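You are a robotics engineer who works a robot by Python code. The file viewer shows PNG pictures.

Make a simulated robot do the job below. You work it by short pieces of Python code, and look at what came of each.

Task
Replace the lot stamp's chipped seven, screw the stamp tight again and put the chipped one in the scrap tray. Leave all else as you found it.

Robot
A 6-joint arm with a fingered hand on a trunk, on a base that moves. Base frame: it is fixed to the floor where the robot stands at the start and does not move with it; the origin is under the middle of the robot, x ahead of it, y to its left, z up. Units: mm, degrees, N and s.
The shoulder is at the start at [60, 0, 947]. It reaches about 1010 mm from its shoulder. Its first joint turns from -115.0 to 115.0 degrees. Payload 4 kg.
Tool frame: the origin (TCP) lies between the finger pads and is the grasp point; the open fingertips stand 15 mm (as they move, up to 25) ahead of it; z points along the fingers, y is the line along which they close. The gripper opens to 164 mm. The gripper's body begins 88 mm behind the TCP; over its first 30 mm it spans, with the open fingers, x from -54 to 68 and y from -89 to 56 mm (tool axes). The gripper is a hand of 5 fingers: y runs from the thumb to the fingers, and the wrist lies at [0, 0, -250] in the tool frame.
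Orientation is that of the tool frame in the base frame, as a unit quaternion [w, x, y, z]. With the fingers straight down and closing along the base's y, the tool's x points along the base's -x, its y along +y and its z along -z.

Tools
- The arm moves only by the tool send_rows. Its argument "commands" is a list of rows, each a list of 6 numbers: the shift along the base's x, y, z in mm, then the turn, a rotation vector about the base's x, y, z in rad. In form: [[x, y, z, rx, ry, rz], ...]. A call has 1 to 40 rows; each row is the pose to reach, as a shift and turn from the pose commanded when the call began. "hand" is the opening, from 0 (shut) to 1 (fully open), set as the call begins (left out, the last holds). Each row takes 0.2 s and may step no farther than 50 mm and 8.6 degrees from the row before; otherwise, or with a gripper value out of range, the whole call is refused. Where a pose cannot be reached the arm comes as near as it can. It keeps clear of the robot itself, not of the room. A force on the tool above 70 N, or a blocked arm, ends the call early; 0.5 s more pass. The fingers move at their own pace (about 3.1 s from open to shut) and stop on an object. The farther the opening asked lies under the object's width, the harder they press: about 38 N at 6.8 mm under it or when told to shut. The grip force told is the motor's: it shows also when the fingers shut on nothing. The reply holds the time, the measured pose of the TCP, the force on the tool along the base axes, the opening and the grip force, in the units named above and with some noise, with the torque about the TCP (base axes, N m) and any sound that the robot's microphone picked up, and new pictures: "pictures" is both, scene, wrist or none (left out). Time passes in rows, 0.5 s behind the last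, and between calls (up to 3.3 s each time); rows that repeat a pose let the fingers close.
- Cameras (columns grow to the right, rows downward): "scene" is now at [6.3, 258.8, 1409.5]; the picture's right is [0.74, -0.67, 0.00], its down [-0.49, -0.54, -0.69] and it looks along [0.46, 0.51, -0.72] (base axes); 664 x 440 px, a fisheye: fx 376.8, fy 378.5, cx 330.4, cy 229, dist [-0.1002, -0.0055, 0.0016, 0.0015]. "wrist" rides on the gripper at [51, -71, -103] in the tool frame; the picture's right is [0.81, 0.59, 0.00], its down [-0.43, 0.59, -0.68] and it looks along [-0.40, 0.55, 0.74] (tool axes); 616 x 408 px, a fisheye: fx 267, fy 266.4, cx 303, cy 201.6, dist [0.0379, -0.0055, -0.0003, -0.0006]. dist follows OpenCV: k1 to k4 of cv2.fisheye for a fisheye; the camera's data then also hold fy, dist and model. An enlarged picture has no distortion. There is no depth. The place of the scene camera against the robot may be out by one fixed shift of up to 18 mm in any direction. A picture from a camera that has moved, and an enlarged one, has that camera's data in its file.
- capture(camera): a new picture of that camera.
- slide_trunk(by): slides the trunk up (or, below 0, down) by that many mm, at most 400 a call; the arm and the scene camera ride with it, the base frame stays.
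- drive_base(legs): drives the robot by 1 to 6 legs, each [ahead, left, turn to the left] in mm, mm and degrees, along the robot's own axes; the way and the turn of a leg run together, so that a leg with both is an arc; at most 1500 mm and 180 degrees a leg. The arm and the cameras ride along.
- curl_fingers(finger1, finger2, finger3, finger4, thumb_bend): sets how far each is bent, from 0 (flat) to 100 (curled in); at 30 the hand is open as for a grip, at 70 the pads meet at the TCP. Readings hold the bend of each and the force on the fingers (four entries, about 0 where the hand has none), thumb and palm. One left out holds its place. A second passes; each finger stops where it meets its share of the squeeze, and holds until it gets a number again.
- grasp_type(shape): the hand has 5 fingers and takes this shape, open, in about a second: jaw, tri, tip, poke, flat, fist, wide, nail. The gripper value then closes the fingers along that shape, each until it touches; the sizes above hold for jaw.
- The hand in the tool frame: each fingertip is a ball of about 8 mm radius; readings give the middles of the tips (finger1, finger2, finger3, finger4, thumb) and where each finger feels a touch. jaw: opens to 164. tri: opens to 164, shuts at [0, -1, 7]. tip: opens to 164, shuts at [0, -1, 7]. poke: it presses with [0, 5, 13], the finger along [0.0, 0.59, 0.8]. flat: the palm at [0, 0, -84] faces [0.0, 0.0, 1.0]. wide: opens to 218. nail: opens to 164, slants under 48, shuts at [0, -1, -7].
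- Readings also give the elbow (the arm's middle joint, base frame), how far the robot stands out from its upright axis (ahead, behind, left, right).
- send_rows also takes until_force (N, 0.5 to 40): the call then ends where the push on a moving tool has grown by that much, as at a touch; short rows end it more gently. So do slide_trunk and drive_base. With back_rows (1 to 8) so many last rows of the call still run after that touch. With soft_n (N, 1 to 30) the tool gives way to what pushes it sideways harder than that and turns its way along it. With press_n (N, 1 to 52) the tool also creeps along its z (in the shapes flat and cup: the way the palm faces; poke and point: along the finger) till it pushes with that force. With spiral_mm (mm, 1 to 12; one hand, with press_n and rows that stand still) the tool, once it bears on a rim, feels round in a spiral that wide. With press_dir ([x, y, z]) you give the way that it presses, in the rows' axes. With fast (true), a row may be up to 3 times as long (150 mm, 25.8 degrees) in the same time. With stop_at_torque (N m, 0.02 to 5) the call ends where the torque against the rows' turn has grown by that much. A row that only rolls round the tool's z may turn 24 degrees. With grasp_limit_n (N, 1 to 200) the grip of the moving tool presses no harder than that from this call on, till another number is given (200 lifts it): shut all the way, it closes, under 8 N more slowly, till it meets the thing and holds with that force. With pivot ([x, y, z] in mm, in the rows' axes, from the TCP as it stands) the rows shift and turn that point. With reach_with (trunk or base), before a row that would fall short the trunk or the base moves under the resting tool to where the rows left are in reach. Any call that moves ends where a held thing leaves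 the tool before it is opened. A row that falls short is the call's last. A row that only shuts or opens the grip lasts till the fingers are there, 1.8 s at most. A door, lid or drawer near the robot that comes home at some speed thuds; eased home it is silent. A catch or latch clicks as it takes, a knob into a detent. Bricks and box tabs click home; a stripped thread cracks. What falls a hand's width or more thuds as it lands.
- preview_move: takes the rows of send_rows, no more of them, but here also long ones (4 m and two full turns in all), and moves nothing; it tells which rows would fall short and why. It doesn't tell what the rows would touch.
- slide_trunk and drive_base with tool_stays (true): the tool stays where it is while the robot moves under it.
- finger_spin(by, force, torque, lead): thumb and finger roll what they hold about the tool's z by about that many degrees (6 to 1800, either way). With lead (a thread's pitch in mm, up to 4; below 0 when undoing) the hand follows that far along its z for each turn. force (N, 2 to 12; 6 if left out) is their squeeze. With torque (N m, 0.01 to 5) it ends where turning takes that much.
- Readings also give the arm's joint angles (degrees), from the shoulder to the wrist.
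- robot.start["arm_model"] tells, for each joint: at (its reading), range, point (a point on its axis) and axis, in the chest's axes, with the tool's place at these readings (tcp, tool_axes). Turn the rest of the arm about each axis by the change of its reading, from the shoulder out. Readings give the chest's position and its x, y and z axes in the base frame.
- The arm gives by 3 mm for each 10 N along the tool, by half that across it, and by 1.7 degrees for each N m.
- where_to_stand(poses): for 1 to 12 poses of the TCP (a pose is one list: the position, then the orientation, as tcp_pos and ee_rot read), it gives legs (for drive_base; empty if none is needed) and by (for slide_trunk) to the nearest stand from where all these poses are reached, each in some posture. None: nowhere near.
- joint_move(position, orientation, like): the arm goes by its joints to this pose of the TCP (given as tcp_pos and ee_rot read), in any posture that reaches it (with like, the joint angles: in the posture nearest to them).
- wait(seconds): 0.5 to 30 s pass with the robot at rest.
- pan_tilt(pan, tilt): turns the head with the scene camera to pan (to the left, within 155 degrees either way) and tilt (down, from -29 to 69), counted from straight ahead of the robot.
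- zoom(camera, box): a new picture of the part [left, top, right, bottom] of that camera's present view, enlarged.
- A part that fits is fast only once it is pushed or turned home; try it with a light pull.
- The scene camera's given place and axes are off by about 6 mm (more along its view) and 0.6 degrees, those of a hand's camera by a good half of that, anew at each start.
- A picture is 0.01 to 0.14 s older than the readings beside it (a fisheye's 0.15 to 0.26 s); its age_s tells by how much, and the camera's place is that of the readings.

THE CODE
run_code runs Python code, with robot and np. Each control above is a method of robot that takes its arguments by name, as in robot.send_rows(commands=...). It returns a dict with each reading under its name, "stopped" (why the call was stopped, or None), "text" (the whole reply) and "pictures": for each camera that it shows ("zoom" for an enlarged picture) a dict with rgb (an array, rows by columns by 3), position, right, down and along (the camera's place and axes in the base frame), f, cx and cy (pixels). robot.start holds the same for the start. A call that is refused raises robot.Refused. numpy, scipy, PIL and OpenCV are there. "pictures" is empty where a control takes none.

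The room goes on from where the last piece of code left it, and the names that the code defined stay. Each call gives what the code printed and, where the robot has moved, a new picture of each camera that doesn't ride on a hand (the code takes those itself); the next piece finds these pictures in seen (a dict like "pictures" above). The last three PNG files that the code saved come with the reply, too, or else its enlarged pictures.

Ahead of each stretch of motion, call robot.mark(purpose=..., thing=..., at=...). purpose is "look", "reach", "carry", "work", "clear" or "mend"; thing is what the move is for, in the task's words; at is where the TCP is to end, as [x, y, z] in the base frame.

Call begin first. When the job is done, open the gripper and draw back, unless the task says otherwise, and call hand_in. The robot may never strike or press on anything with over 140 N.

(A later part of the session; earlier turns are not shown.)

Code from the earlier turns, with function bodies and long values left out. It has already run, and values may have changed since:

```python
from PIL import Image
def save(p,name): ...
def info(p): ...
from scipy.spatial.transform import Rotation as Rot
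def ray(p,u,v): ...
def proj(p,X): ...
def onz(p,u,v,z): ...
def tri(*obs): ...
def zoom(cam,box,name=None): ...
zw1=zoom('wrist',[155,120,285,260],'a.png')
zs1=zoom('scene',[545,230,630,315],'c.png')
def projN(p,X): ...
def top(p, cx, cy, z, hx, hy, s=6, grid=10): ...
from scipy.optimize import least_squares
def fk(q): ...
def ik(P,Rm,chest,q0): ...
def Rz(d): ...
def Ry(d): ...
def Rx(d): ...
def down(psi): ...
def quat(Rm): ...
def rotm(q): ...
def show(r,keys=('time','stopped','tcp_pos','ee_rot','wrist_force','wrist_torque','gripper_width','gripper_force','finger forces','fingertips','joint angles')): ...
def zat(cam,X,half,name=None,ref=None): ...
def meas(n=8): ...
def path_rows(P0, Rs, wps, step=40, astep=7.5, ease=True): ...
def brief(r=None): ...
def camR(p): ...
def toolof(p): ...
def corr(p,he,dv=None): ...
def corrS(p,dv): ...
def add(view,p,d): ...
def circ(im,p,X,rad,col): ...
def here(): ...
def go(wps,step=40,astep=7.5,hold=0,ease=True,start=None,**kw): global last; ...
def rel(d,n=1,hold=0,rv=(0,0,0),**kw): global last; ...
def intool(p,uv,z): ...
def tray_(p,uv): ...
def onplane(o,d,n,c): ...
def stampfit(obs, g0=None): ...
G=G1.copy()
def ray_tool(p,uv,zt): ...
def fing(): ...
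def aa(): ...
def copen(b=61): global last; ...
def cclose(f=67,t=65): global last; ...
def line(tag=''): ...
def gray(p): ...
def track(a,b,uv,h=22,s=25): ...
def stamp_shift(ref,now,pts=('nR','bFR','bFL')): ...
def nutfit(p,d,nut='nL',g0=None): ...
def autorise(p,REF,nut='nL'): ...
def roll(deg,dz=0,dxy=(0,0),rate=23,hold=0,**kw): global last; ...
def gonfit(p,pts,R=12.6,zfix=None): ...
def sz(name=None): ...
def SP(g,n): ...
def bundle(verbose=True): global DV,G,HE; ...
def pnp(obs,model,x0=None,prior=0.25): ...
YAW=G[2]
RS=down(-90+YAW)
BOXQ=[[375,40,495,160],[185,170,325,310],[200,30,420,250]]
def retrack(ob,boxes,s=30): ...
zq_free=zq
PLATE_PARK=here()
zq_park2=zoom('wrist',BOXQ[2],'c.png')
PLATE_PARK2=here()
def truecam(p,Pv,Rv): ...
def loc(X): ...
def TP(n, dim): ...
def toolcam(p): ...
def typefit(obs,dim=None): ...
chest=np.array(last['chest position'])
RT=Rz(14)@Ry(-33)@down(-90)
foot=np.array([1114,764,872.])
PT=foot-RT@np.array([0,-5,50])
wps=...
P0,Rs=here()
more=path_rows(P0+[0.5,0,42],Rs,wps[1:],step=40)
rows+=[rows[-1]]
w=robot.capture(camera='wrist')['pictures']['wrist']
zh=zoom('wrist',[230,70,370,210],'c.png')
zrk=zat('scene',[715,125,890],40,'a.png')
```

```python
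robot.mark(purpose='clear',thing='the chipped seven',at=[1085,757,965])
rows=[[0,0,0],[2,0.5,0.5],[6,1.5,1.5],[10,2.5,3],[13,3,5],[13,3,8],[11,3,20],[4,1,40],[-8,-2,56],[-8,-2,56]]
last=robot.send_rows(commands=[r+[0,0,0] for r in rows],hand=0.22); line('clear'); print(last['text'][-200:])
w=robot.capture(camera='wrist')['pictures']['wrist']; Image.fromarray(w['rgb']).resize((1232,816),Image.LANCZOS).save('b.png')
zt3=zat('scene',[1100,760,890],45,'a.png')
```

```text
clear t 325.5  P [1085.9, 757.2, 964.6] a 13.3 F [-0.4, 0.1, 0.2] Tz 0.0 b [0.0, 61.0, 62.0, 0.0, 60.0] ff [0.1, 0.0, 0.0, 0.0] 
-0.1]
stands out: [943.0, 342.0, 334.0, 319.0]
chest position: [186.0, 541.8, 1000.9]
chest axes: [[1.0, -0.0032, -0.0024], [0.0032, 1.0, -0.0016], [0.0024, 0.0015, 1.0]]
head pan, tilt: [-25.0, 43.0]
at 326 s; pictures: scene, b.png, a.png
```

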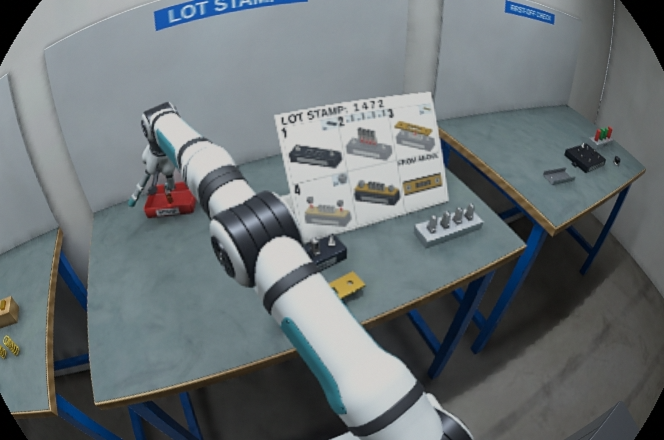

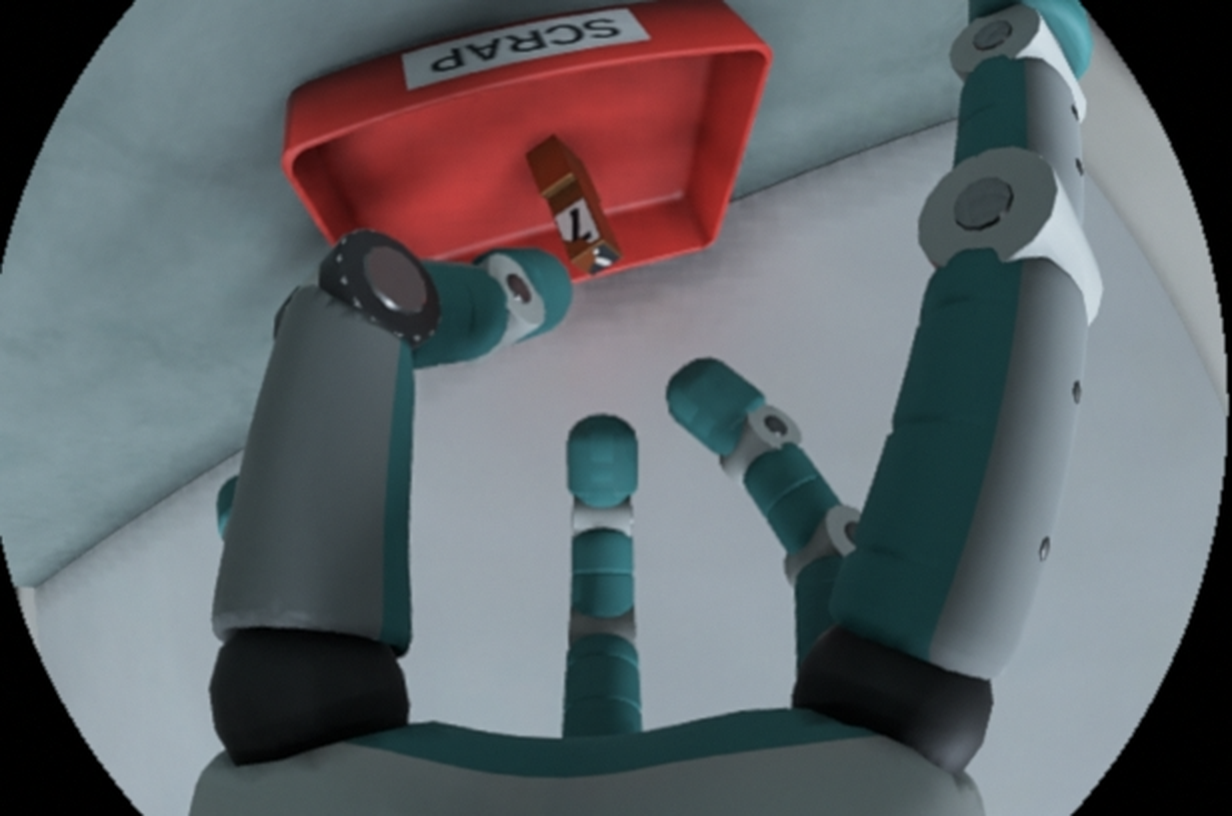

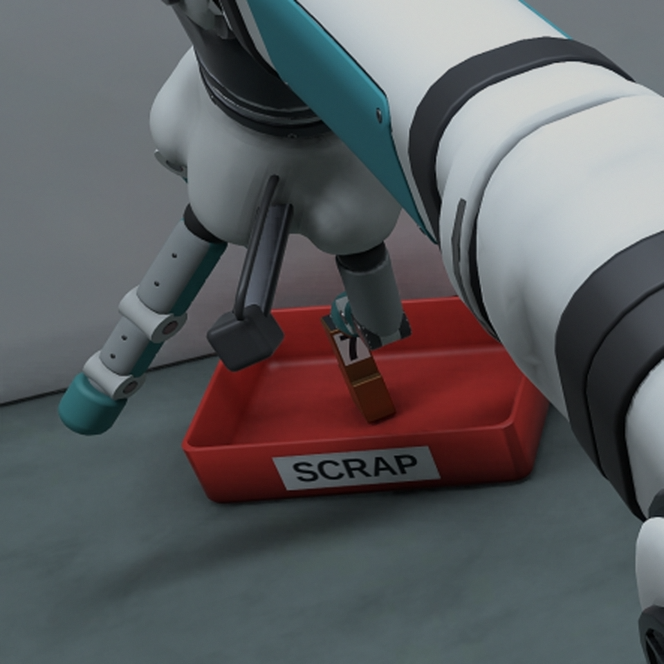

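```python
qa=corrS(zs1,DV['s0']); qb=corrS(zrk,DV['s1']); qw=corr(zw1,HE,DV['w0'])
print('5',tri((qa,196,188),(qb,203,384),(qw,361,551)))
print('3',tri((qa,465,334),(qb,491,299)))
print('9',tri((qb,302,356),(qw,265,479)))
print('7',tri((qb,397,328),(qw,154,397)))
print('rack FL top',tri((qa,77,228),(qb,160,548),(qw,509,476)),'bottom',tri((qa,56,254),(qb,149,599),(qw,516,423)))
print('rack FR top',tri((qa,458,452),(qb,583,411)))
Image.fromarray(np.vstack([top(qb,705,140,915,30,100),top(qw,705,140,915,30,100)])).save('a.png')
print('sheet corner',onz(qb,313,279,854),onz(qb,0,372,854))
```

```text
5 (array([689.4, 192.3, 917.2]), [0.5, 0.5, 0.57])
3 (array([681.9,  73.3, 918.5]), [0.22, 0.22])
9 (array([686.5, 152.2, 917. ]), [0.42, 0.42])
7 (array([684. , 113. , 917.2]), [0.46, 0.46])
rack FL top (array([660.7, 223. , 878.6]), [0.4, 0.36, 0.21]) bottom (array([660.6, 222.5, 854.2]), [1.12, 0.75, 0.52])
rack FR top (array([650.7,  45.5, 879.9]), [0.34, 0.34])
sheet corner [775.9  58.  854. ] [782.6 201.6 854. ]
at 326 s; pictures: a.png
```

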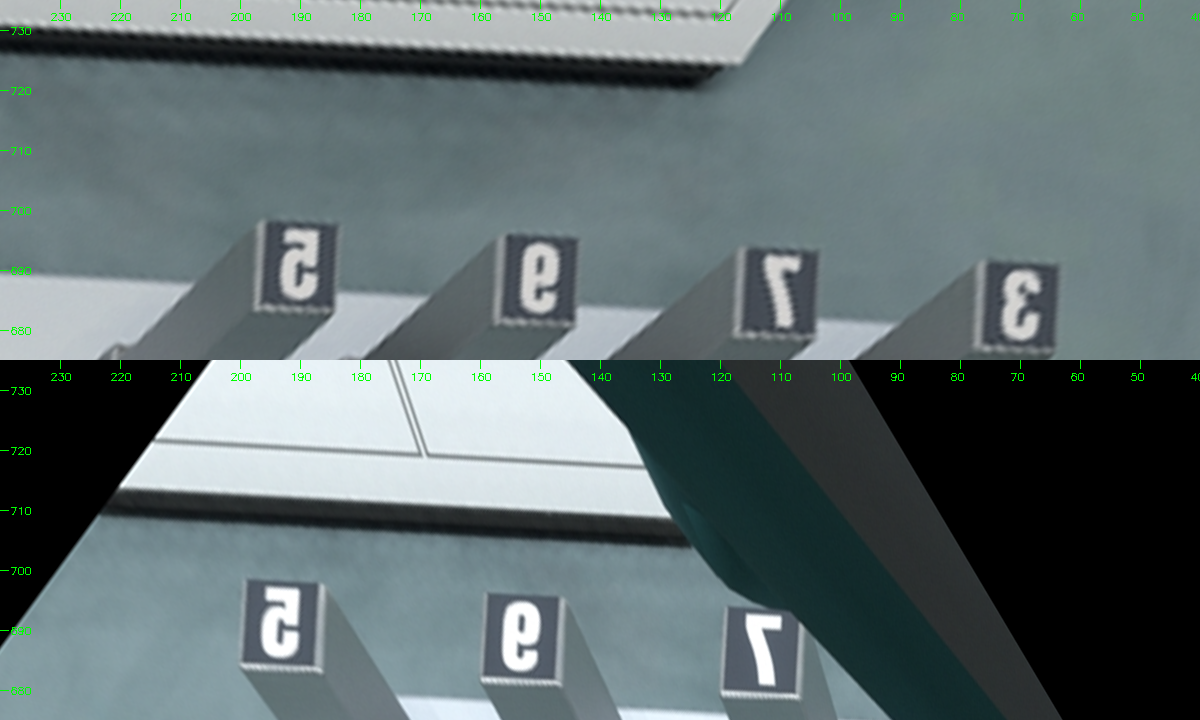

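```python
RK=down(86.5); S7=np.array([684,113,916.5]); TK=S7+RK@np.array([0,6.5,0])
wps=[([1000,735,990],Rz(14)@Ry(-26)@down(-90)),([790,650,1000],Rz(8)@Ry(-6)@down(-90)),([690,520,1000],down(-120)),([665,330,995],down(-190)),([672,150,985],down(-262)),([TK[0],TK[1],965],RK),([TK[0],TK[1],941],RK)]
P0,Rs=here(); rows=path_rows(P0,Rs,wps,step=46,astep=8.3); print(len(rows))
pv=robot.preview_move(commands=rows)['text']; print(pv)
q=[0,30,0,80,0,60,0]
for P,Rm in wps: q,e=ik(np.array(P,float),Rm,chest,q); print(q,e)
if 'every row is in reach' in pv:
    robot.mark(purpose='reach',thing='the spare seven',at=TK.tolist())
    last=robot.send_rows(commands=rows+[rows[-1]]*2,hand=0.24); line('hover')
    zk1=zoom('wrist',[230,70,370,210],'a.png')
    w=robot.capture(camera='wrist')['pictures']['wrist']; Image.fromarray(w['rgb']).resize((1232,816),Image.LANCZOS).save('b.png')
```

```text
32
would fall short: row 29, 30, 31, 32 (row 29: joint 5 at its end (1 is at the shoulder); short by 7.0 mm and 89.0 degrees; another posture of the arm reaches the last pose; with reach_with the robot looks for a place from which the rows are in reach)
fingertips at the last pose, as now bent (base frame): [[707.0, -2.0, 952.0], [654.0, 99.0, 935.0], [656.0, 129.0, 935.0], [719.0, 224.0, 951.0], [702.0, 111.0, 935.0]]
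[-14.5  41.9   0.   56.9  -0.3  55.2   0.6] 0.0
[-11.5  15.6   0.   91.7  -0.5  66.8   3.7] 0.0
[  2.6   2.2   0.  107.9  -0.1  69.9  27.4] 0.0
[ 26.6   6.2   0.  104.   -0.1  69.8  73.4] 0.0
[ 42.4  24.    0.   81.8  -0.1  74.2 129.6] 0.0
[ 44.6  29.7   0.   76.3  -0.1  74.1 138.9] 0.0
[ 44.6  30.5   0.   78.4  -0.1  71.1 138.9] 0.0
at 326 s; pictures: scene
```

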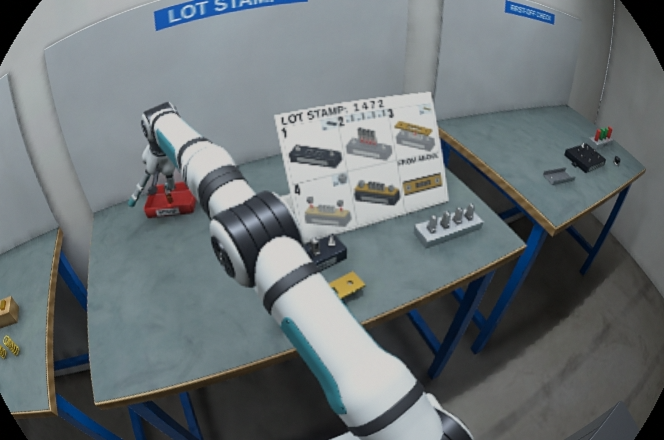

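```python
def unwrap(rows):
    out=[]; prev=np.zeros(3)
    for r in rows:
        v=np.array(r[3:]); a=np.linalg.norm(v)
        if a>1e-6:
            alt=v/a*(a-2*np.pi)
            if np.linalg.norm(alt-prev)<np.linalg.norm(v-prev): v=alt
        out.append(list(r[:3])+v.tolist()); prev=v
    return out
rows=unwrap(rows)
pv=robot.preview_move(commands=rows)['text']; print(pv)
if 'every row is in reach' in pv:
    robot.mark(purpose='reach',thing='the spare seven',at=TK.tolist())
    last=robot.send_rows(commands=rows+[rows[-1]]*2,hand=0.24); line('hover')
    zk1=zoom('wrist',[230,70,370,210],'a.png')
    w=robot.capture(camera='wrist')['pictures']['wrist']; Image.fromarray(w['rgb']).resize((1232,816),Image.LANCZOS).save('b.png')
```

```text
every row is in reach
fingertips at the last pose, as now bent (base frame): [[707.0, -2.0, 952.0], [654.0, 99.0, 935.0], [656.0, 129.0, 935.0], [719.0, 224.0, 951.0], [702.0, 111.0, 935.0]]
hover t 333.2  P [676.8, 113.2, 942.2] a 176.4 F [0.9, 0.6, -0.7] Tz 0.03 b [0.0, 61.0, 60.0, 0.0, 60.0] ff [0.0, 0.0, 0.0, 0.0]
at 333 s; pictures: scene, a.png, b.png
```

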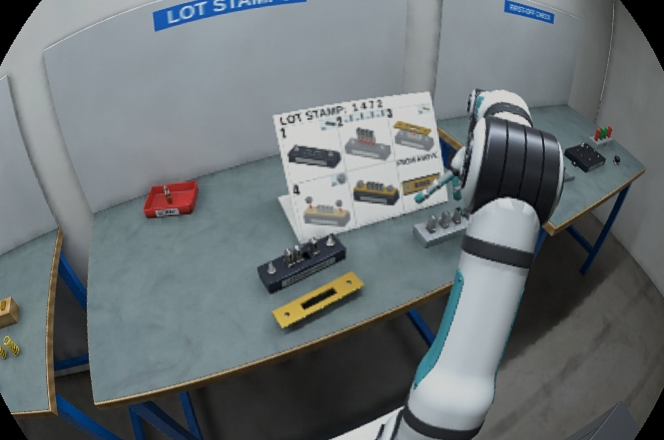

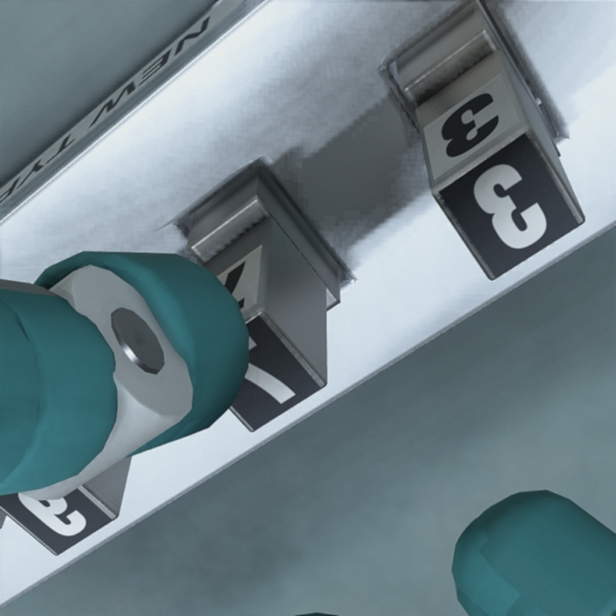

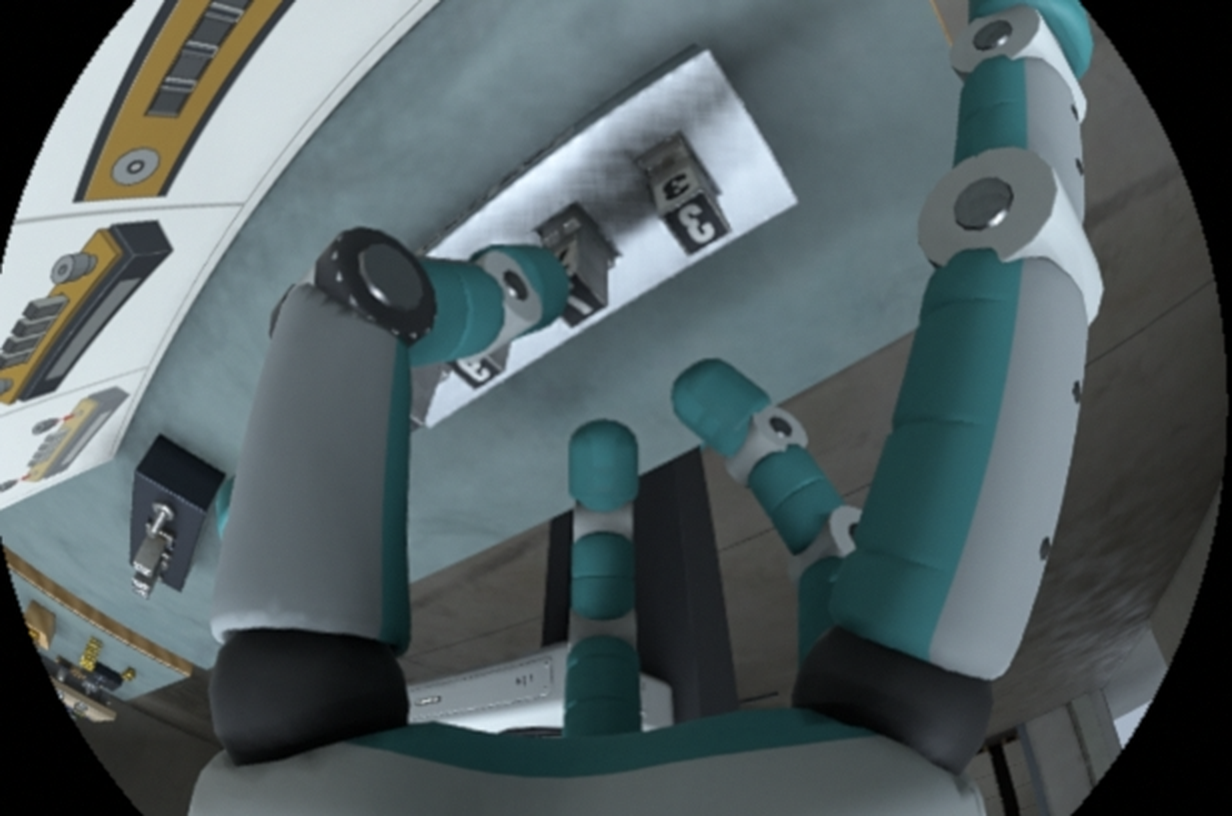

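```python
zS3=zat('scene',[733,495,895],30,'a.png')
DIM=(48.7,21.1,28.2)
def rackfit(p,d,pitch=39.75):
    Pt,Rt=toolof(p); q=corr(p,HE)
    def res(x):
        Rr=down(x[3]); out=[]
        for n,uv in d.items():
            off={'3':1,'7':0,'9':-1,'5':-2}[n[0]]*pitch
            out.append(proj(q,x[:3]+Rr@(TP(n[1:],DIM)+[off,0,0]))-np.array(uv))
        return np.concatenate(out)
    s=least_squares(res,np.r_[S7,86.5]); return s.x,round(float(np.sqrt(np.mean(s.fun**2))),1),Rt.T@(s.x[:3]-Pt),s.x[:3]-Pt
o=rackfit(zk1,{'7tFL':(262,311),'7tBL':(326,384),'7tBR':(252,432),'3tFL':(528,131),'3tFR':(435,190),'3tBL':(585,221),'3tBR':(492,280),'9tBL':(117,517),'9tBR':(56,555),'7sFL':(258,196),'7sFR':(188,247),'7sBL':(340,300)}); print(o,here()[0])
```

```text
(array([686.3, 113.8, 917.2,  86.7]), 2.0, array([ -2.7, -11.5,  26. ]), array([ 11.7,   2. , -26. ])) [675.7 112.5 942.7]
at 333 s; pictures: a.png
```

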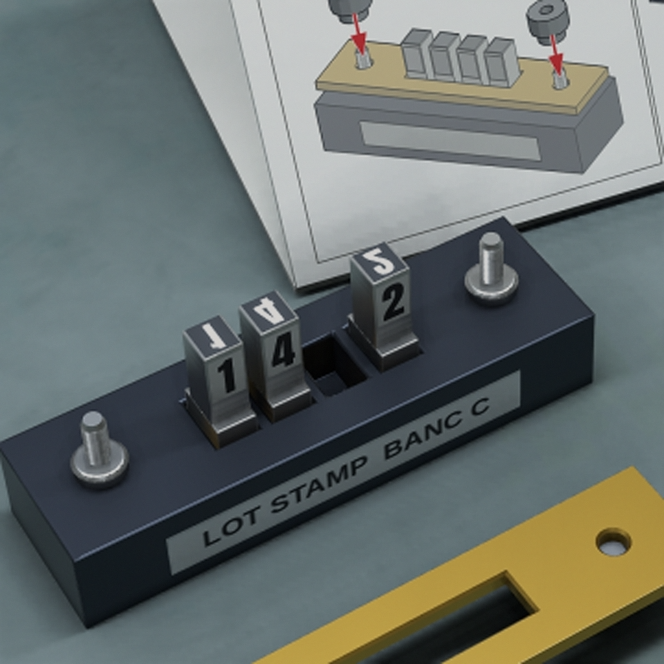

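```python
d=o[3]+RK@np.array([0,6.5,0]); print(d)
rows=[[d[0],d[1],d[2]*0.15],[d[0],d[1],d[2]*0.45],[d[0],d[1],d[2]*0.8],list(d),list(d),list(d)]
last=robot.send_rows(commands=[[float(v) for v in r]+[0,0,0] for r in rows]); line('down')
zk2=zoom('wrist',[230,70,370,210],'a.png'); zk3=zoom('wrist',[200,60,440,260],'b.png')
```

```text
[  5.2   2.4 -26. ]
down t 334.5  P [681.7, 115.7, 915.1] a 176.4 F [0.6, -0.3, 0.1] Tz -0.02 b [0.0, 61.0, 60.0, 0.0, 60.0] ff [0.0, 0.1, 0.0, 0.0]
at 335 s; pictures: scene, a.png, b.png
```

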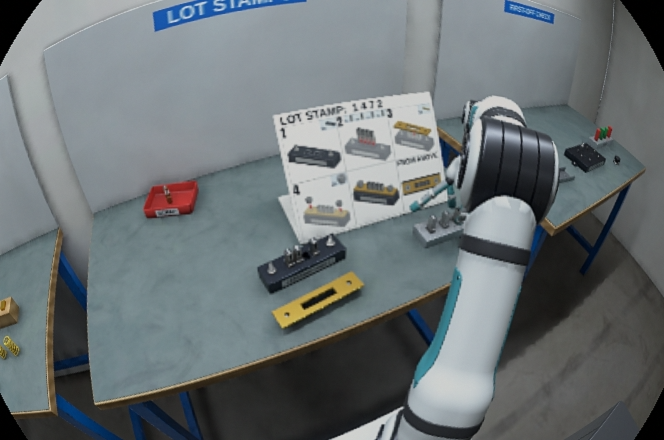

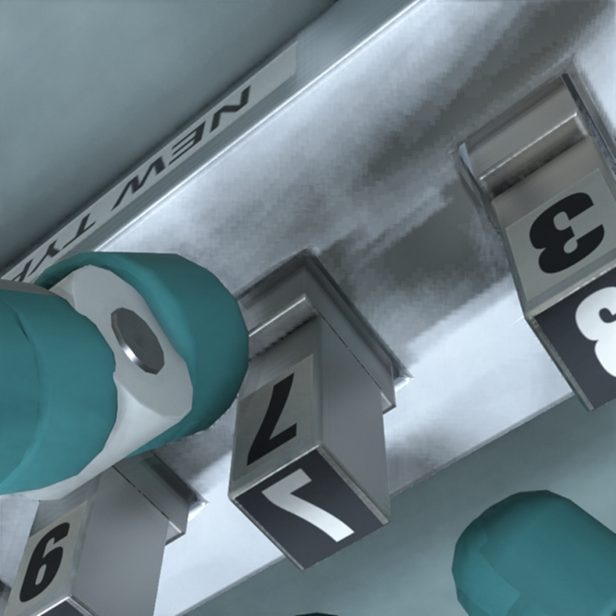

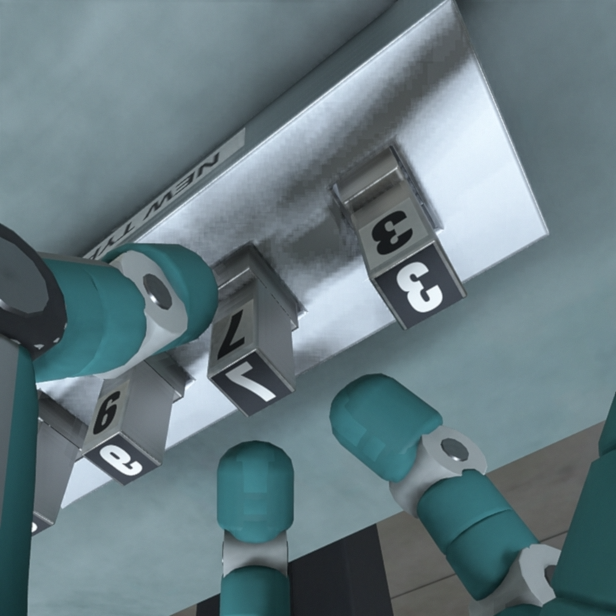

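```python
print(rackfit(zk2,{'7tFL':(319,444),'7tFR':(229,496),'7tBL':(389,520),'7tBR':(302,569),'7sFL':(305,296),'7sBL':(396,405),'3tFR':(525,317),'3tBR':(591,409),'3sFL':(579,115),'3sFR':(480,182)}))
o=rackfit(zk3,{'7tFL':(256,348),'7tFR':(208,376),'7tBL':(294,390),'7tBR':(248,416),'3tFL':(436,236),'3tFR':(371,278),'3tBL':(467,295),'3tBR':(406,331),'9tFL':(121,430),'9tFR':(83,456),'9tBL':(161,463),'9tBR':(124,485),'7sBL':(299,326),'3sFL':(402,168)}); print(o)
```

```text
(array([685.7, 113.2, 917.5,  86.7]), 1.9, array([ 2.6, -6. , -2.4]), array([ 5.9, -2.9,  2.4]))
(array([685.7, 113. , 917.8,  86.9]), 1.4, array([ 2.7, -6. , -2.6]), array([ 5.8, -3.1,  2.6]))
at 335 s; pictures: none, as the robot has not moved
```

```python
def grip_freeze(d=(0,0,0),rows=4,fmin=10,limit=14):
    global last
    last=robot.send_rows(commands=[[float(v) for v in d]+[0,0,0]]*rows,hand=0.0,grasp_limit_n=limit); line('close')
    for i in range(4):
        if last['gripper_force']>=fmin or max(last['bend'][0],last['bend'][3])>=13: break
        last=robot.wait(seconds=0.5); line('wait')
    last=robot.curl_fingers(finger1=0,finger4=0); line('freeze'); print(last['gripper_force'],last['fingertips'],last.get('touch'))
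grip_freeze((0,-1.8,0),rows=6)
zk4=zoom('wrist',[230,70,370,210],'a.png')
```

```text
close t 336.2  P [682.2, 114.6, 914.6] a 176.4 F [0.8, 0.0, -0.5] Tz 0.02 b [0.0, 68.0, 67.0, 0.0, 66.0] ff [3.0, 2.9, 0.1, 5.8] 
freeze t 337.1  P [682.4, 114.5, 914.9] a 176.4 F [1.0, 0.2, -0.1] Tz -0.03 b [0.0, 68.0, 67.0, 0.0, 67.0] ff [6.6, 4.8, 0.0, 11.1] 
11.2 [[115.5, -36.6, -13.4], [5.6, 10.5, 6.0], [-8.8, 11.7, 5.9], [-114.2, -36.5, -13.5], [-0.2, -14.6, 7.0]] [None, [5.9, 5.1, 7.0], [-4.9, 6.4, 6.4], None, [-0.3, -10.4, 7.9]]
at 337 s; pictures: scene, a.png
```

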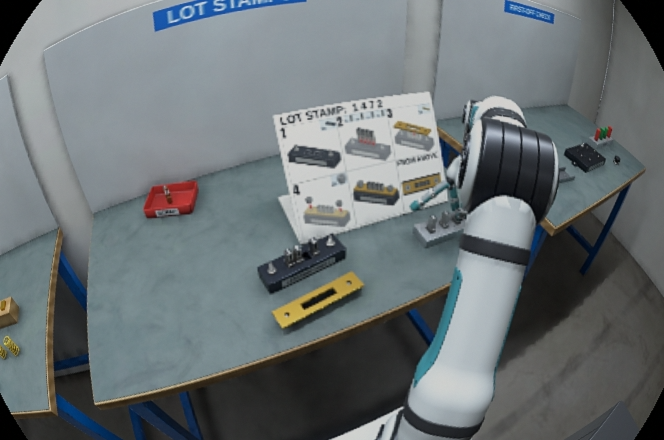

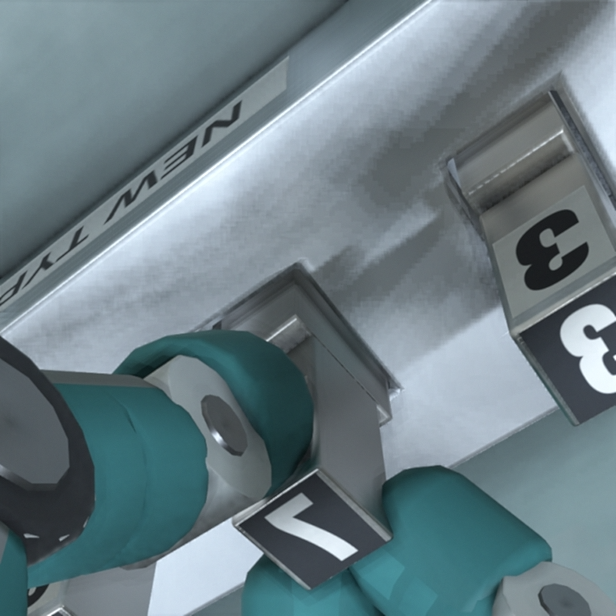

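```python
robot.mark(purpose='carry',thing='the spare seven',at=[737,492.5,922])
rel([0,0,22],n=6,until_force=5); line('lift')
zk5=zoom('wrist',[250,105,350,205],'a.png')
```

```text
lift t 338.7  P [681.3, 113.9, 937.2] a 176.4 F [0.3, -0.8, -0.4] Tz 0.04 b [0.0, 68.0, 67.0, 0.0, 67.0] ff [6.2, 5.3, 0.0, 10.2]
at 339 s; pictures: scene, a.png
```

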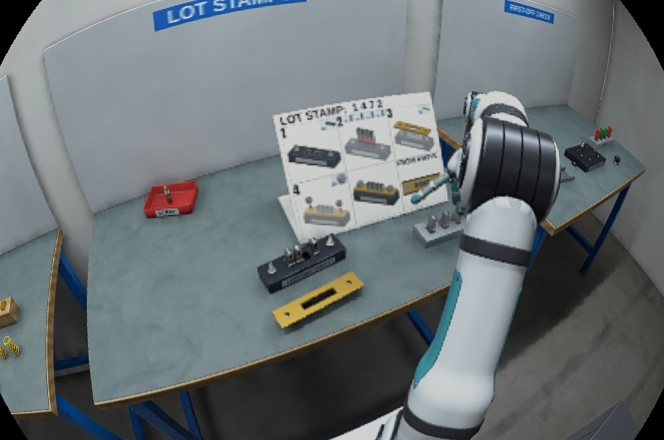

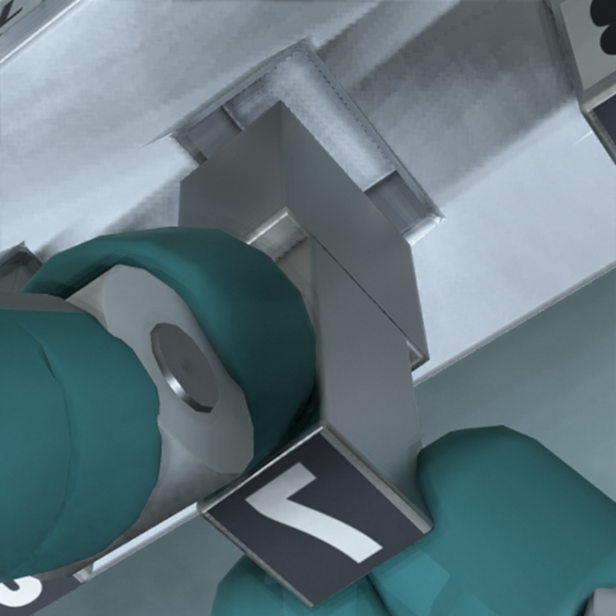

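```python
obT=[(zk5,{'tFL':(324,424),'tFR':(200,509),'tBL':(434,529),'tBR':(311,608),'bFL':(281,100),'bFR':(180,182),'bBL':(411,246),'sFL':(288,208),'sBL':(429,360)})]
print(typefit(obT)); xt,e,sd=typefit(obT,DIM); print(xt,e,sd)
RTy=Rot.from_rotvec(np.radians(xt[3:6])).as_matrix(); print('foot in tool',xt[:3]+RTy@[0,0,DIM[0]])
def tcp_for_type(topP,yaw):
    Rty=down(-90+yaw); Rm=Rty@RTy.T; return np.array(topP)-Rm@xt[:3],Rm
P7,R7=tcp_for_type(SP(G,'7'),YAW); print(P7,Rot.from_matrix(R7@RS.T).as_rotvec(degrees=True))
P0,Rs=here()
wps=[([675,160,990],down(-262)),([665,320,995],down(-185)),([700,455,992],down(-105)),(P7+[0,0,62],R7)]
rows=[[0,0,14,0,0,0],[0,0,32,0,0,0],[0,0,44,0,0,0]]
more=unwrap(path_rows(P0+[0,0,44],Rs,wps,step=44,astep=8.2))
rows+=[(np.array(r)+[0,0,44,0,0,0]).tolist() for r in more]; rows+=[rows[-1]]*2
pv=robot.preview_move(commands=rows)['text']; print(len(rows),pv)
if 'every row is in reach' in pv:
    last=robot.send_rows(commands=rows); line('hover')
    zi1=zoom('wrist',[250,105,350,205],'a.png'); zi2=zoom('wrist',[210,10,430,230],'b.png'); zS4=zat('scene',[733,495,915],35,'c.png')
```

```text
(array([ 1.6, -3.8, -3.5,  2.1, -1.2, -3.3, 49.3, 21.5, 28.2]), 1.1, array([0.2, 0.3, 0.4, 0.3, 0.2, 0.2, 0.6, 0.1, 0.3]))
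[ 1.9 -4.3 -4.2  2.2 -1.2 -3.1] 1.4 [0.1 0.2 0.3 0.1 0.1 0.2]
foot in tool [ 0.9 -6.1 44.4]
[738.2 490.3 918.6] [ 1.4 -2.  -3.1]
29 every row is in reach
fingertips at the last pose, as now bent (base frame): [[694.0, 602.0, 996.0], [750.0, 498.0, 975.0], [751.0, 483.0, 976.0], [709.0, 374.0, 990.0], [724.0, 489.0, 974.0]]
hover t 345.4  P [741.0, 488.5, 981.0] a 3.6 F [1.0, -0.2, -1.6] Tz -0.02 b [0.0, 68.0, 68.0, 0.0, 67.0] ff [6.3, 5.3, 0.0, 10.2]
at 345 s; pictures: scene, a.png, b.png, c.png
```

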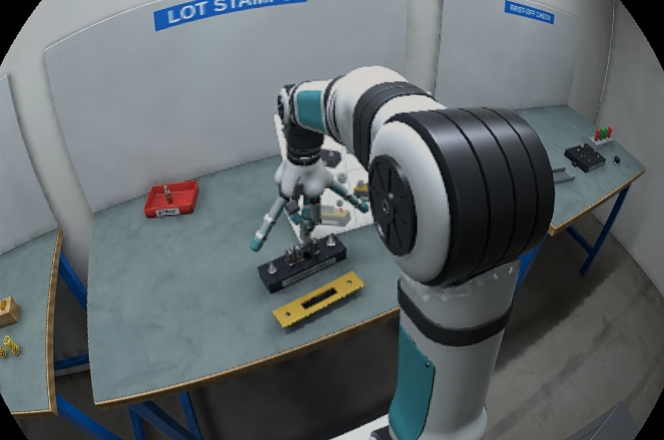

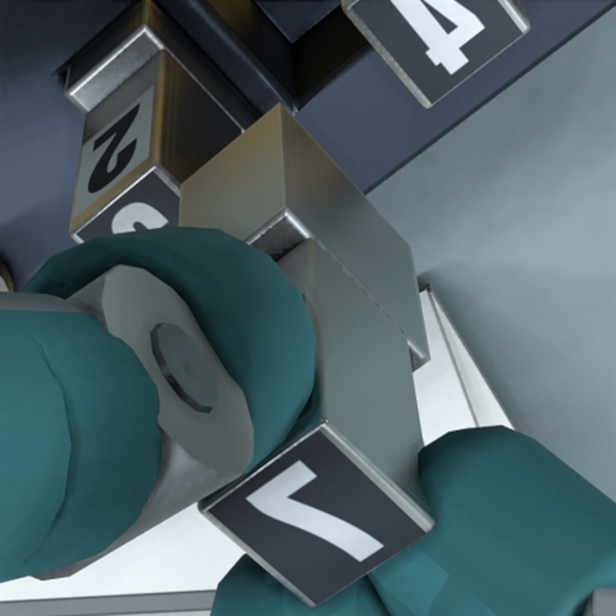

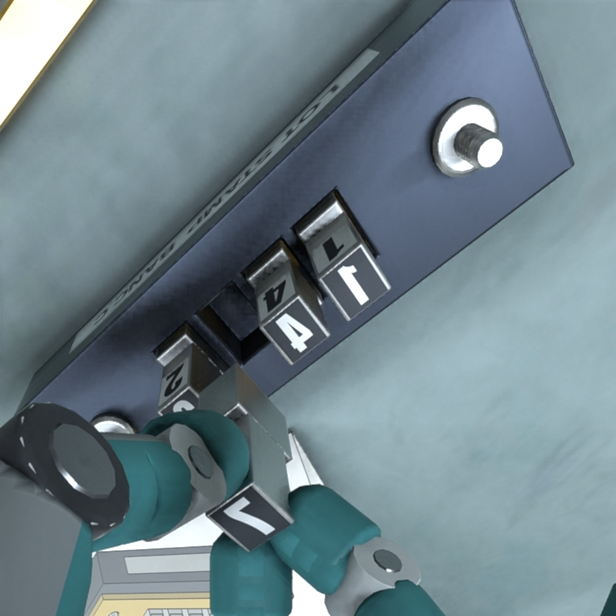

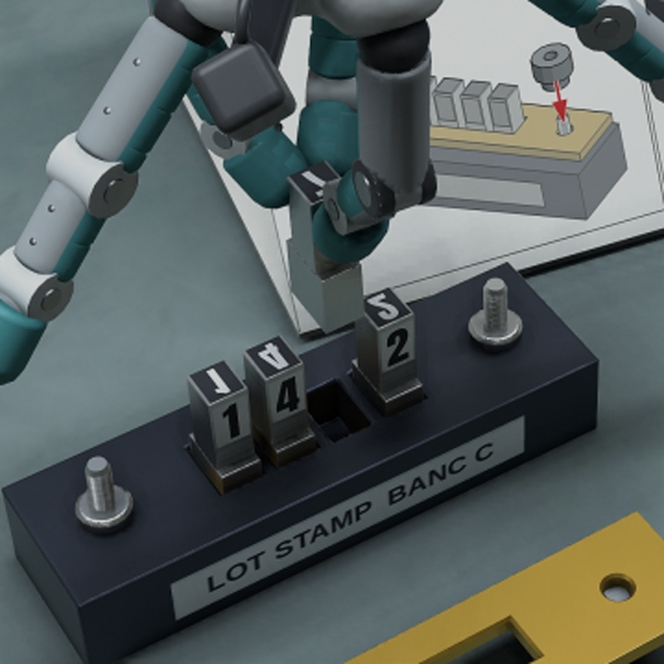

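```python
ob=[(zi2,{'1FL':(364,240),'1BL':(391,288),'1BR':(349,321),'1FR':(320,277),'4FL':(298,294),'4FR':(260,326),'4BL':(329,335),'4BR':(293,366),'sL':(489,153),'tBL':(574,165)}),(zi1,{'2FL':(156,160),'2FR':(71,235),'4BR':(427,108)})]
Pv,Rv,e=pnp(ob,lambda n:SP(G,n)); print(Pv,Rot.from_matrix(Rv@R7.T).as_rotvec(degrees=True),e,here()[0])
tgt=P7+[0,0,17]; d=tgt-Pv; print(d)
go([(Pv+[d[0],d[1],-8],R7),(tgt,R7)],start=(Pv,here()[1]),step=10,hold=3); line('low')
zi3=zoom('wrist',[250,80,370,200],'a.png'); zi4=zoom('wrist',[340,10,480,150],'b.png'); zS4=zat('scene',[733,495,905],22,'c.png')
```

```text
[740.5 488.8 980. ] [ 0.4  0.  -0.3] 1.1 [740.4 488.5 981.1]
[ -2.3   1.5 -44.3]
low t 347.2  P [737.3, 490.0, 937.4] a 4.1 F [-0.1, -0.2, -1.1] Tz 0.02 b [0.0, 68.0, 68.0, 0.0, 67.0] ff [6.4, 5.3, 0.1, 10.3]
at 347 s; pictures: scene, a.png, b.png, c.png
```

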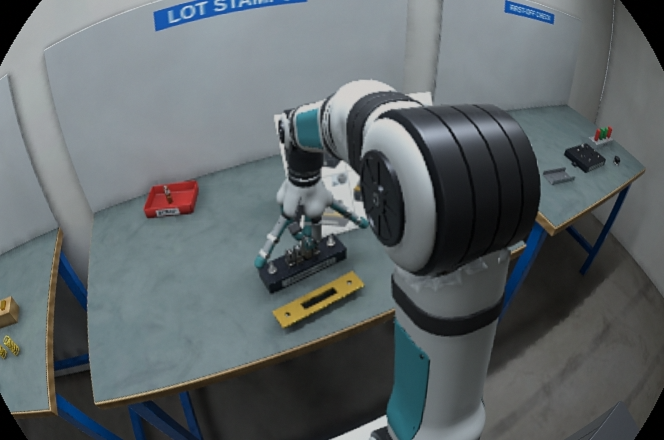

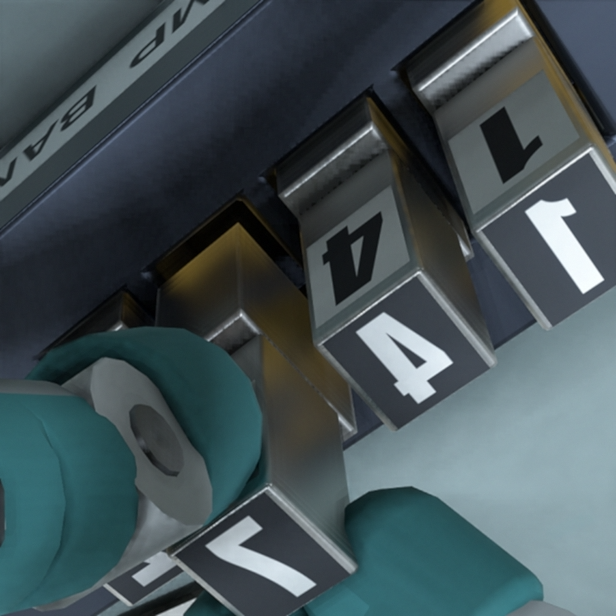

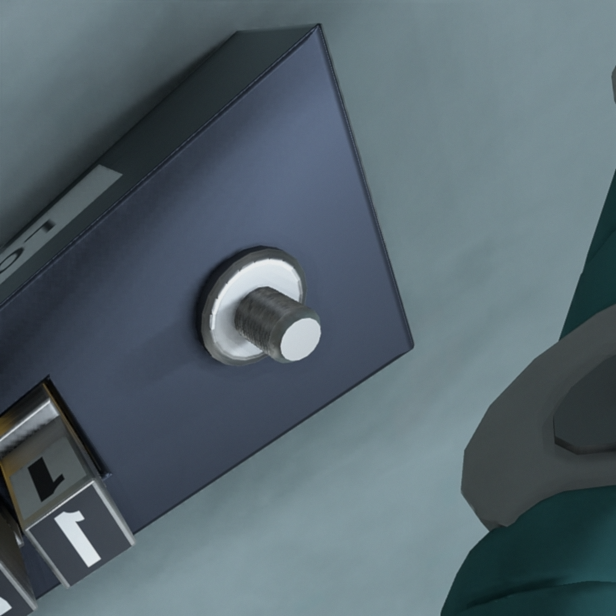

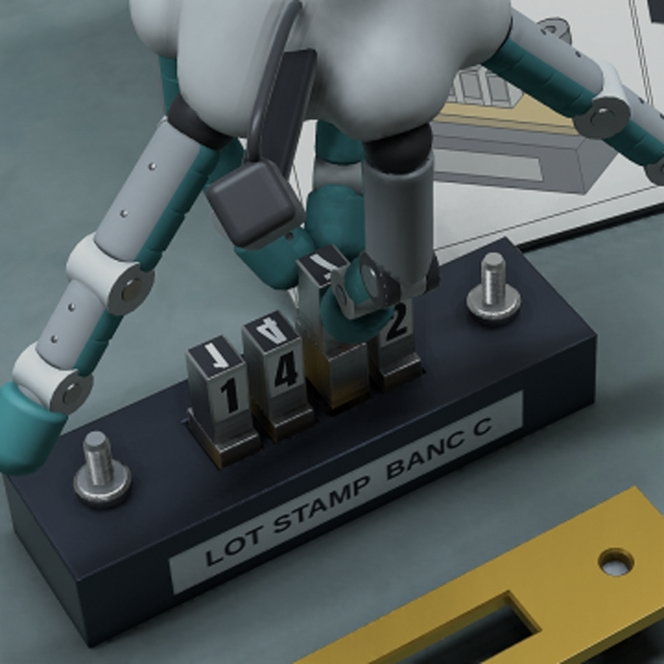

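```python
obI=[(zi3,{'1FL':(593,146),'1FR':(474,231),'1BR':(548,330),'4FL':(421,268),'4FR':(315,344),'4BL':(496,364),'4BR':(395,430)}),(zi4,{'bFL':(238,32),'tFL':(320,24),'tBL':(413,347),'sL':(300,339),'1BL':(134,543)})]
Pv,Rv,e=pnp(obI,lambda n:SP(G,n)); print(Pv,Rot.from_matrix(Rv@R7.T).as_rotvec(degrees=True),e,here()[0])
x2,e2,_=typefit([(zi3,{'tFL':(270,486),'tFR':(169,556),'tBL':(357,570),'bFL':(239,222),'bFR':(158,289),'sFL':(242,312),'sBL':(356,430)})],DIM); print(x2,e2)
for x in (xt,x2):
    Rr=Rot.from_rotvec(np.radians(x[3:6])).as_matrix(); print('foot',loc(Pv+Rv@(x[:3]+Rr@[0,0,DIM[0]])),'top',loc(Pv+Rv@x[:3]))
print('want',loc(SP(G,'7')))
q=truecam(zi3,Pv,Rv)
for n,uv in [('p7FL',(243,196)),('p7FR',(142,272)),('p4FL',(372,87)),('p4FR',(261,175))]: print(n,loc(onz(q,*uv,G[3]+G[6])))
for t in last['fingertips'][1:3]: print(loc(Pv+Rv@np.array(t)))
```

```text
[737.6 490.1 937.9] [-0.3  0.2  0. ] 1.0 [737.7 489.5 937.9]
[ 1.6 -3.6 -3.4  2.5 -0.2 -3.7] 1.0
foot [ -0.8 -10.2  39.4] top [ -0.6 -10.   88.1]
foot [-0.5 -9.7 38.6] top [  0.  -10.3  87.3]
want [ 0.  -9.9 68.8]
p7FL [-11.3  -2.1  32.7]
p7FR [-11.8 -18.9  32.7]
p4FL [-11.8  18.3  32.7]
p4FR [-11.9   1.3  32.7]
[14.7 -7.  78.4]
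[ 13.8 -20.9  78. ]
at 347 s; pictures: none, as the robot has not moved
```

```python
robot.mark(purpose='work',thing='the spare seven',at=[738.2,490.2,918.6])
rows=[[0.8,0.1,-2],[0.8,0.1,-5],[0.8,0.1,-8],[0.8,0.1,-11],[0.8,0.1,-14],[0.8,0.1,-16.5],[0.8,0.1,-18.5],[0.8,0.1,-20.5],[0.8,0.1,-22.5],[0.8,0.1,-24]]
last=robot.send_rows(commands=[r+[0,0,0] for r in rows],until_force=4); line('in')
zi5=zoom('wrist',[230,100,370,240],'a.png'); zS4=zat('scene',[733,495,905],22,'c.png')
```

```text
in t 349.4 stopped in row 9: the force on the tool changed by as much as was asked; the commanded pose now lies on the row's line, as far along as the tool got P [736.9, 490.7, 920.8] a 4.0 F [-1.8, -0.9, 2.2] Tz -0.02 b [0.0, 68.0, 68.0, 0.0, 67.0] ff [6.6, 5.3, 0.1, 11.6]
at 349 s; pictures: scene, a.png, c.png
```

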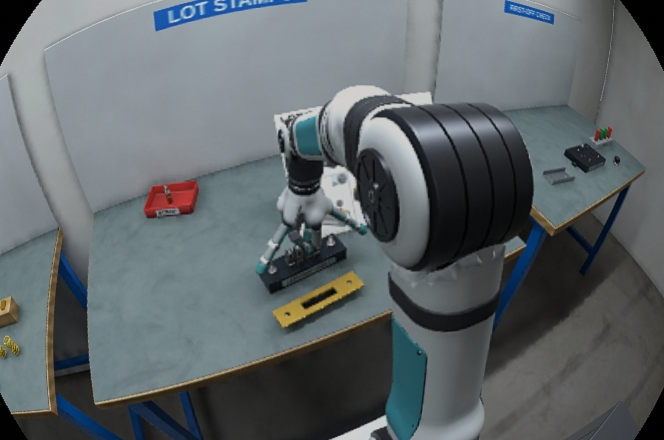

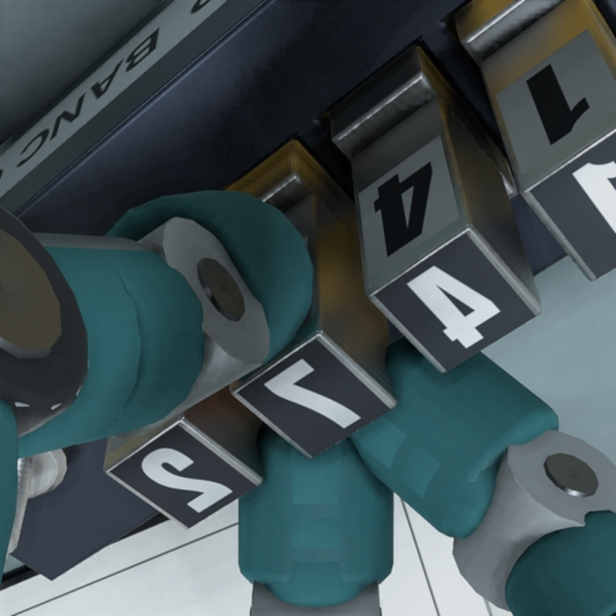

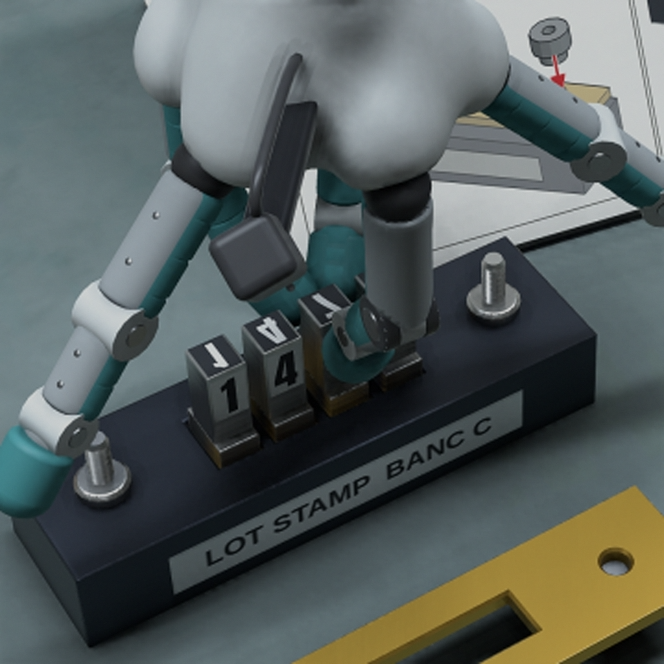

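```python
robot.mark(purpose='clear',thing='the spare seven',at=[737,490.7,950])
last=robot.send_rows(commands=[[0,0,0,0,0,0]],hand=0.24); line('open')
zi6=zoom('wrist',[230,100,370,240],'a.png')
```

```text
open t 351.1  P [737.2, 490.6, 920.5] a 4.0 F [0.5, 0.1, 0.2] Tz -0.03 b [0.0, 60.0, 61.0, 0.0, 60.0] ff [0.0, 0.0, 0.0, 0.0]
at 351 s; pictures: scene, a.png
```

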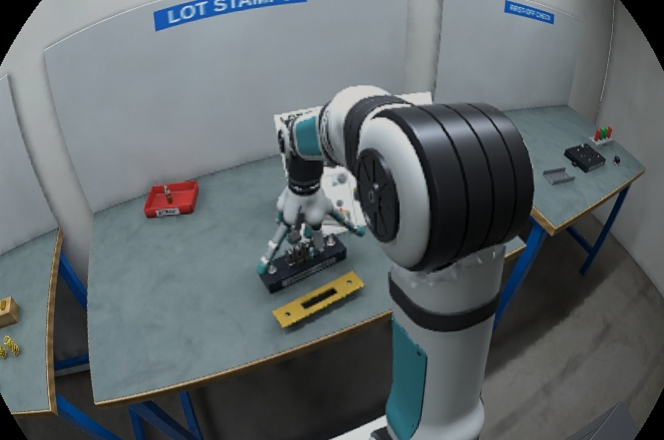

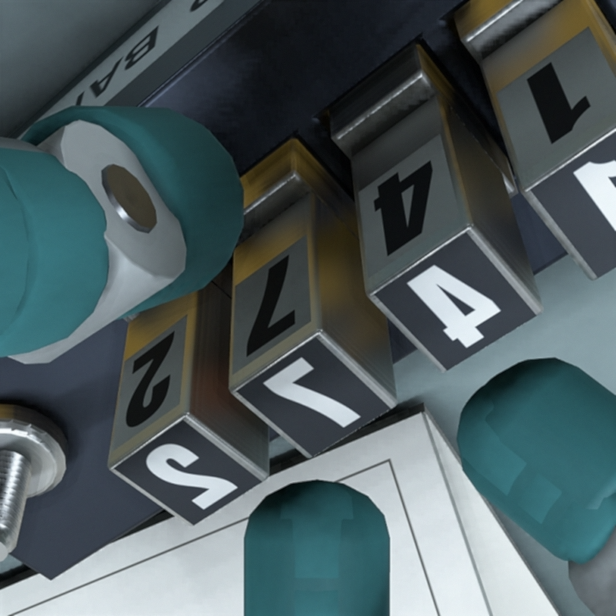

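```python
d6={'4FL':(467,227),'4FR':(366,294),'4BL':(541,312),'4BR':(446,374),'1FR':(521,194),'1BR':(596,281),'2FL':(187,414),'2FR':(108,468),'2BL':(269,476),'2BR':(193,526),'tBR':(51,579)}
Pv,Rv,e=pnp([(zi6,d6)],lambda n:SP(G,n)); print(Pv,e); q=truecam(zi6,Pv,Rv)
for n,uv in {'7FL':(319,330),'7FR':(229,391),'7BL':(396,403),'7BR':(311,458)}.items(): print(n,loc(onz(q,*uv,SP(G,'7')[2])))
def PP(n):
    # plate frame = tool axes at the grip, origin in the middle of the top face
    sx={'L':1,'R':-1}[n[-1]]
    if n[0]=='h': return np.array([sx*G[10]/2,0,0])
    sy={'F':-1,'B':1}[n[1]]
    if n[0]=='w': return np.array([sx*G[17]/2,sy*G[18]/2,0])
    if n[0]=='p': return np.array([sx*G[7]/2,sy*G[8]/2,0])
def platefit(obs):
    def res(x):
        Rr=Rot.from_rotvec(np.radians(x[3:6])).as_matrix()
        return np.r_[np.concatenate([proj(toolcam(p),x[:3]+Rr@PP(n))-np.array(uv) for p,d in obs for n,uv in d.items()]),x[3:5]*0.5]
    s=least_squares(res,np.r_[0,-3,2,0,0,0]); return s.x,round(float(np.sqrt(np.mean(s.fun**2))),1)
print('first grip',platefit([(zq_free,{'wFL':(413,321),'wBL':(457,389),'wFR':(120,497),'wBR':(172,541)})]))
xp,e=platefit([(zq_park2,{'wFL':(410,322),'wBL':(454,391),'wFR':(113,502),'wBR':(168,545),'hR':(50,578)})]); print('parked',xp,e,PLATE_PARK2[0],PLATE_PARK[0])
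PC=PLATE_PARK2[0]+PLATE_PARK2[1]@xp[:3]; print(PC, 7.9-xp[5])
```

```text
[737.7 490.6 920. ] 1.8
7FL [-6.9 -3.5 68.8]
7FR [ -6.8 -17.   68.8]
7BL [ 7.4 -3.4 68.8]
7BR [  7.8 -16.7  68.8]
first grip (array([-0.2, -3.9,  2.2, -0.4,  0.5,  0.2]), 0.5)
parked [-0.5 -5.   0.1  0.3  0.4 -0.2] 0.3 [629.7 512.6 880.4] [629.4 510.7 880.7]
[624.7 511.3 880.3] 8.054222992919014
at 351 s; pictures: none, as the robot has not moved
```

```python
RP=down(-90+8.0); TPk=PC+RP@np.array([0,3.2,0])+[0,0,1.5]
robot.mark(purpose='reach',thing="the stamp's plate",at=TPk.tolist())
P0,Rs=here()
rows=[[0,0,10,0,0,0],[0,0,26,0,0,0]]
more=path_rows(P0+[0,0,26],Rs,[([715,495,956],RS),([660,506,950],RP),([TPk[0],TPk[1],915],RP),(TPk,RP)],step=24)
rows+=[(np.array(r)+[0,0,26,0,0,0]).tolist() for r in more]; rows+=[rows[-1]]*2
last=robot.send_rows(commands=rows,hand=0.40); line('at plate')
zq=zoom('wrist',BOXQ[2],'a.png')
dd={}
for n,uv in {'wFL':(410,322),'wBL':(454,391),'wFR':(113,502),'wBR':(168,545),'hR':(50,578)}.items():
    s,c=track(zq_park2,zq,uv,h=16,s=30); dd[n]=np.array(uv)+s; print(n,s,c)
print(platefit([(zq,dd)]))
```

```text
at plate t 353.7  P [628.1, 511.4, 880.6] a 7.7 F [0.3, -1.0, -0.3] Tz -0.02 b [0.0, 54.0, 54.0, 0.0, 54.0] ff [0.1, 0.0, 0.0, 0.1] 
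wFL [12.2  1. ] 0.99
wBL [10.7  0. ] 0.99
wFR [13.7 -0.3] 0.92
wBR [12.5 -1.1] 1.0
hR [12.9 -0.8] 0.99
(array([ 1. , -2.6,  1.6,  0.3,  0.3, -0.3]), 0.3)
at 354 s; pictures: scene, a.png
```

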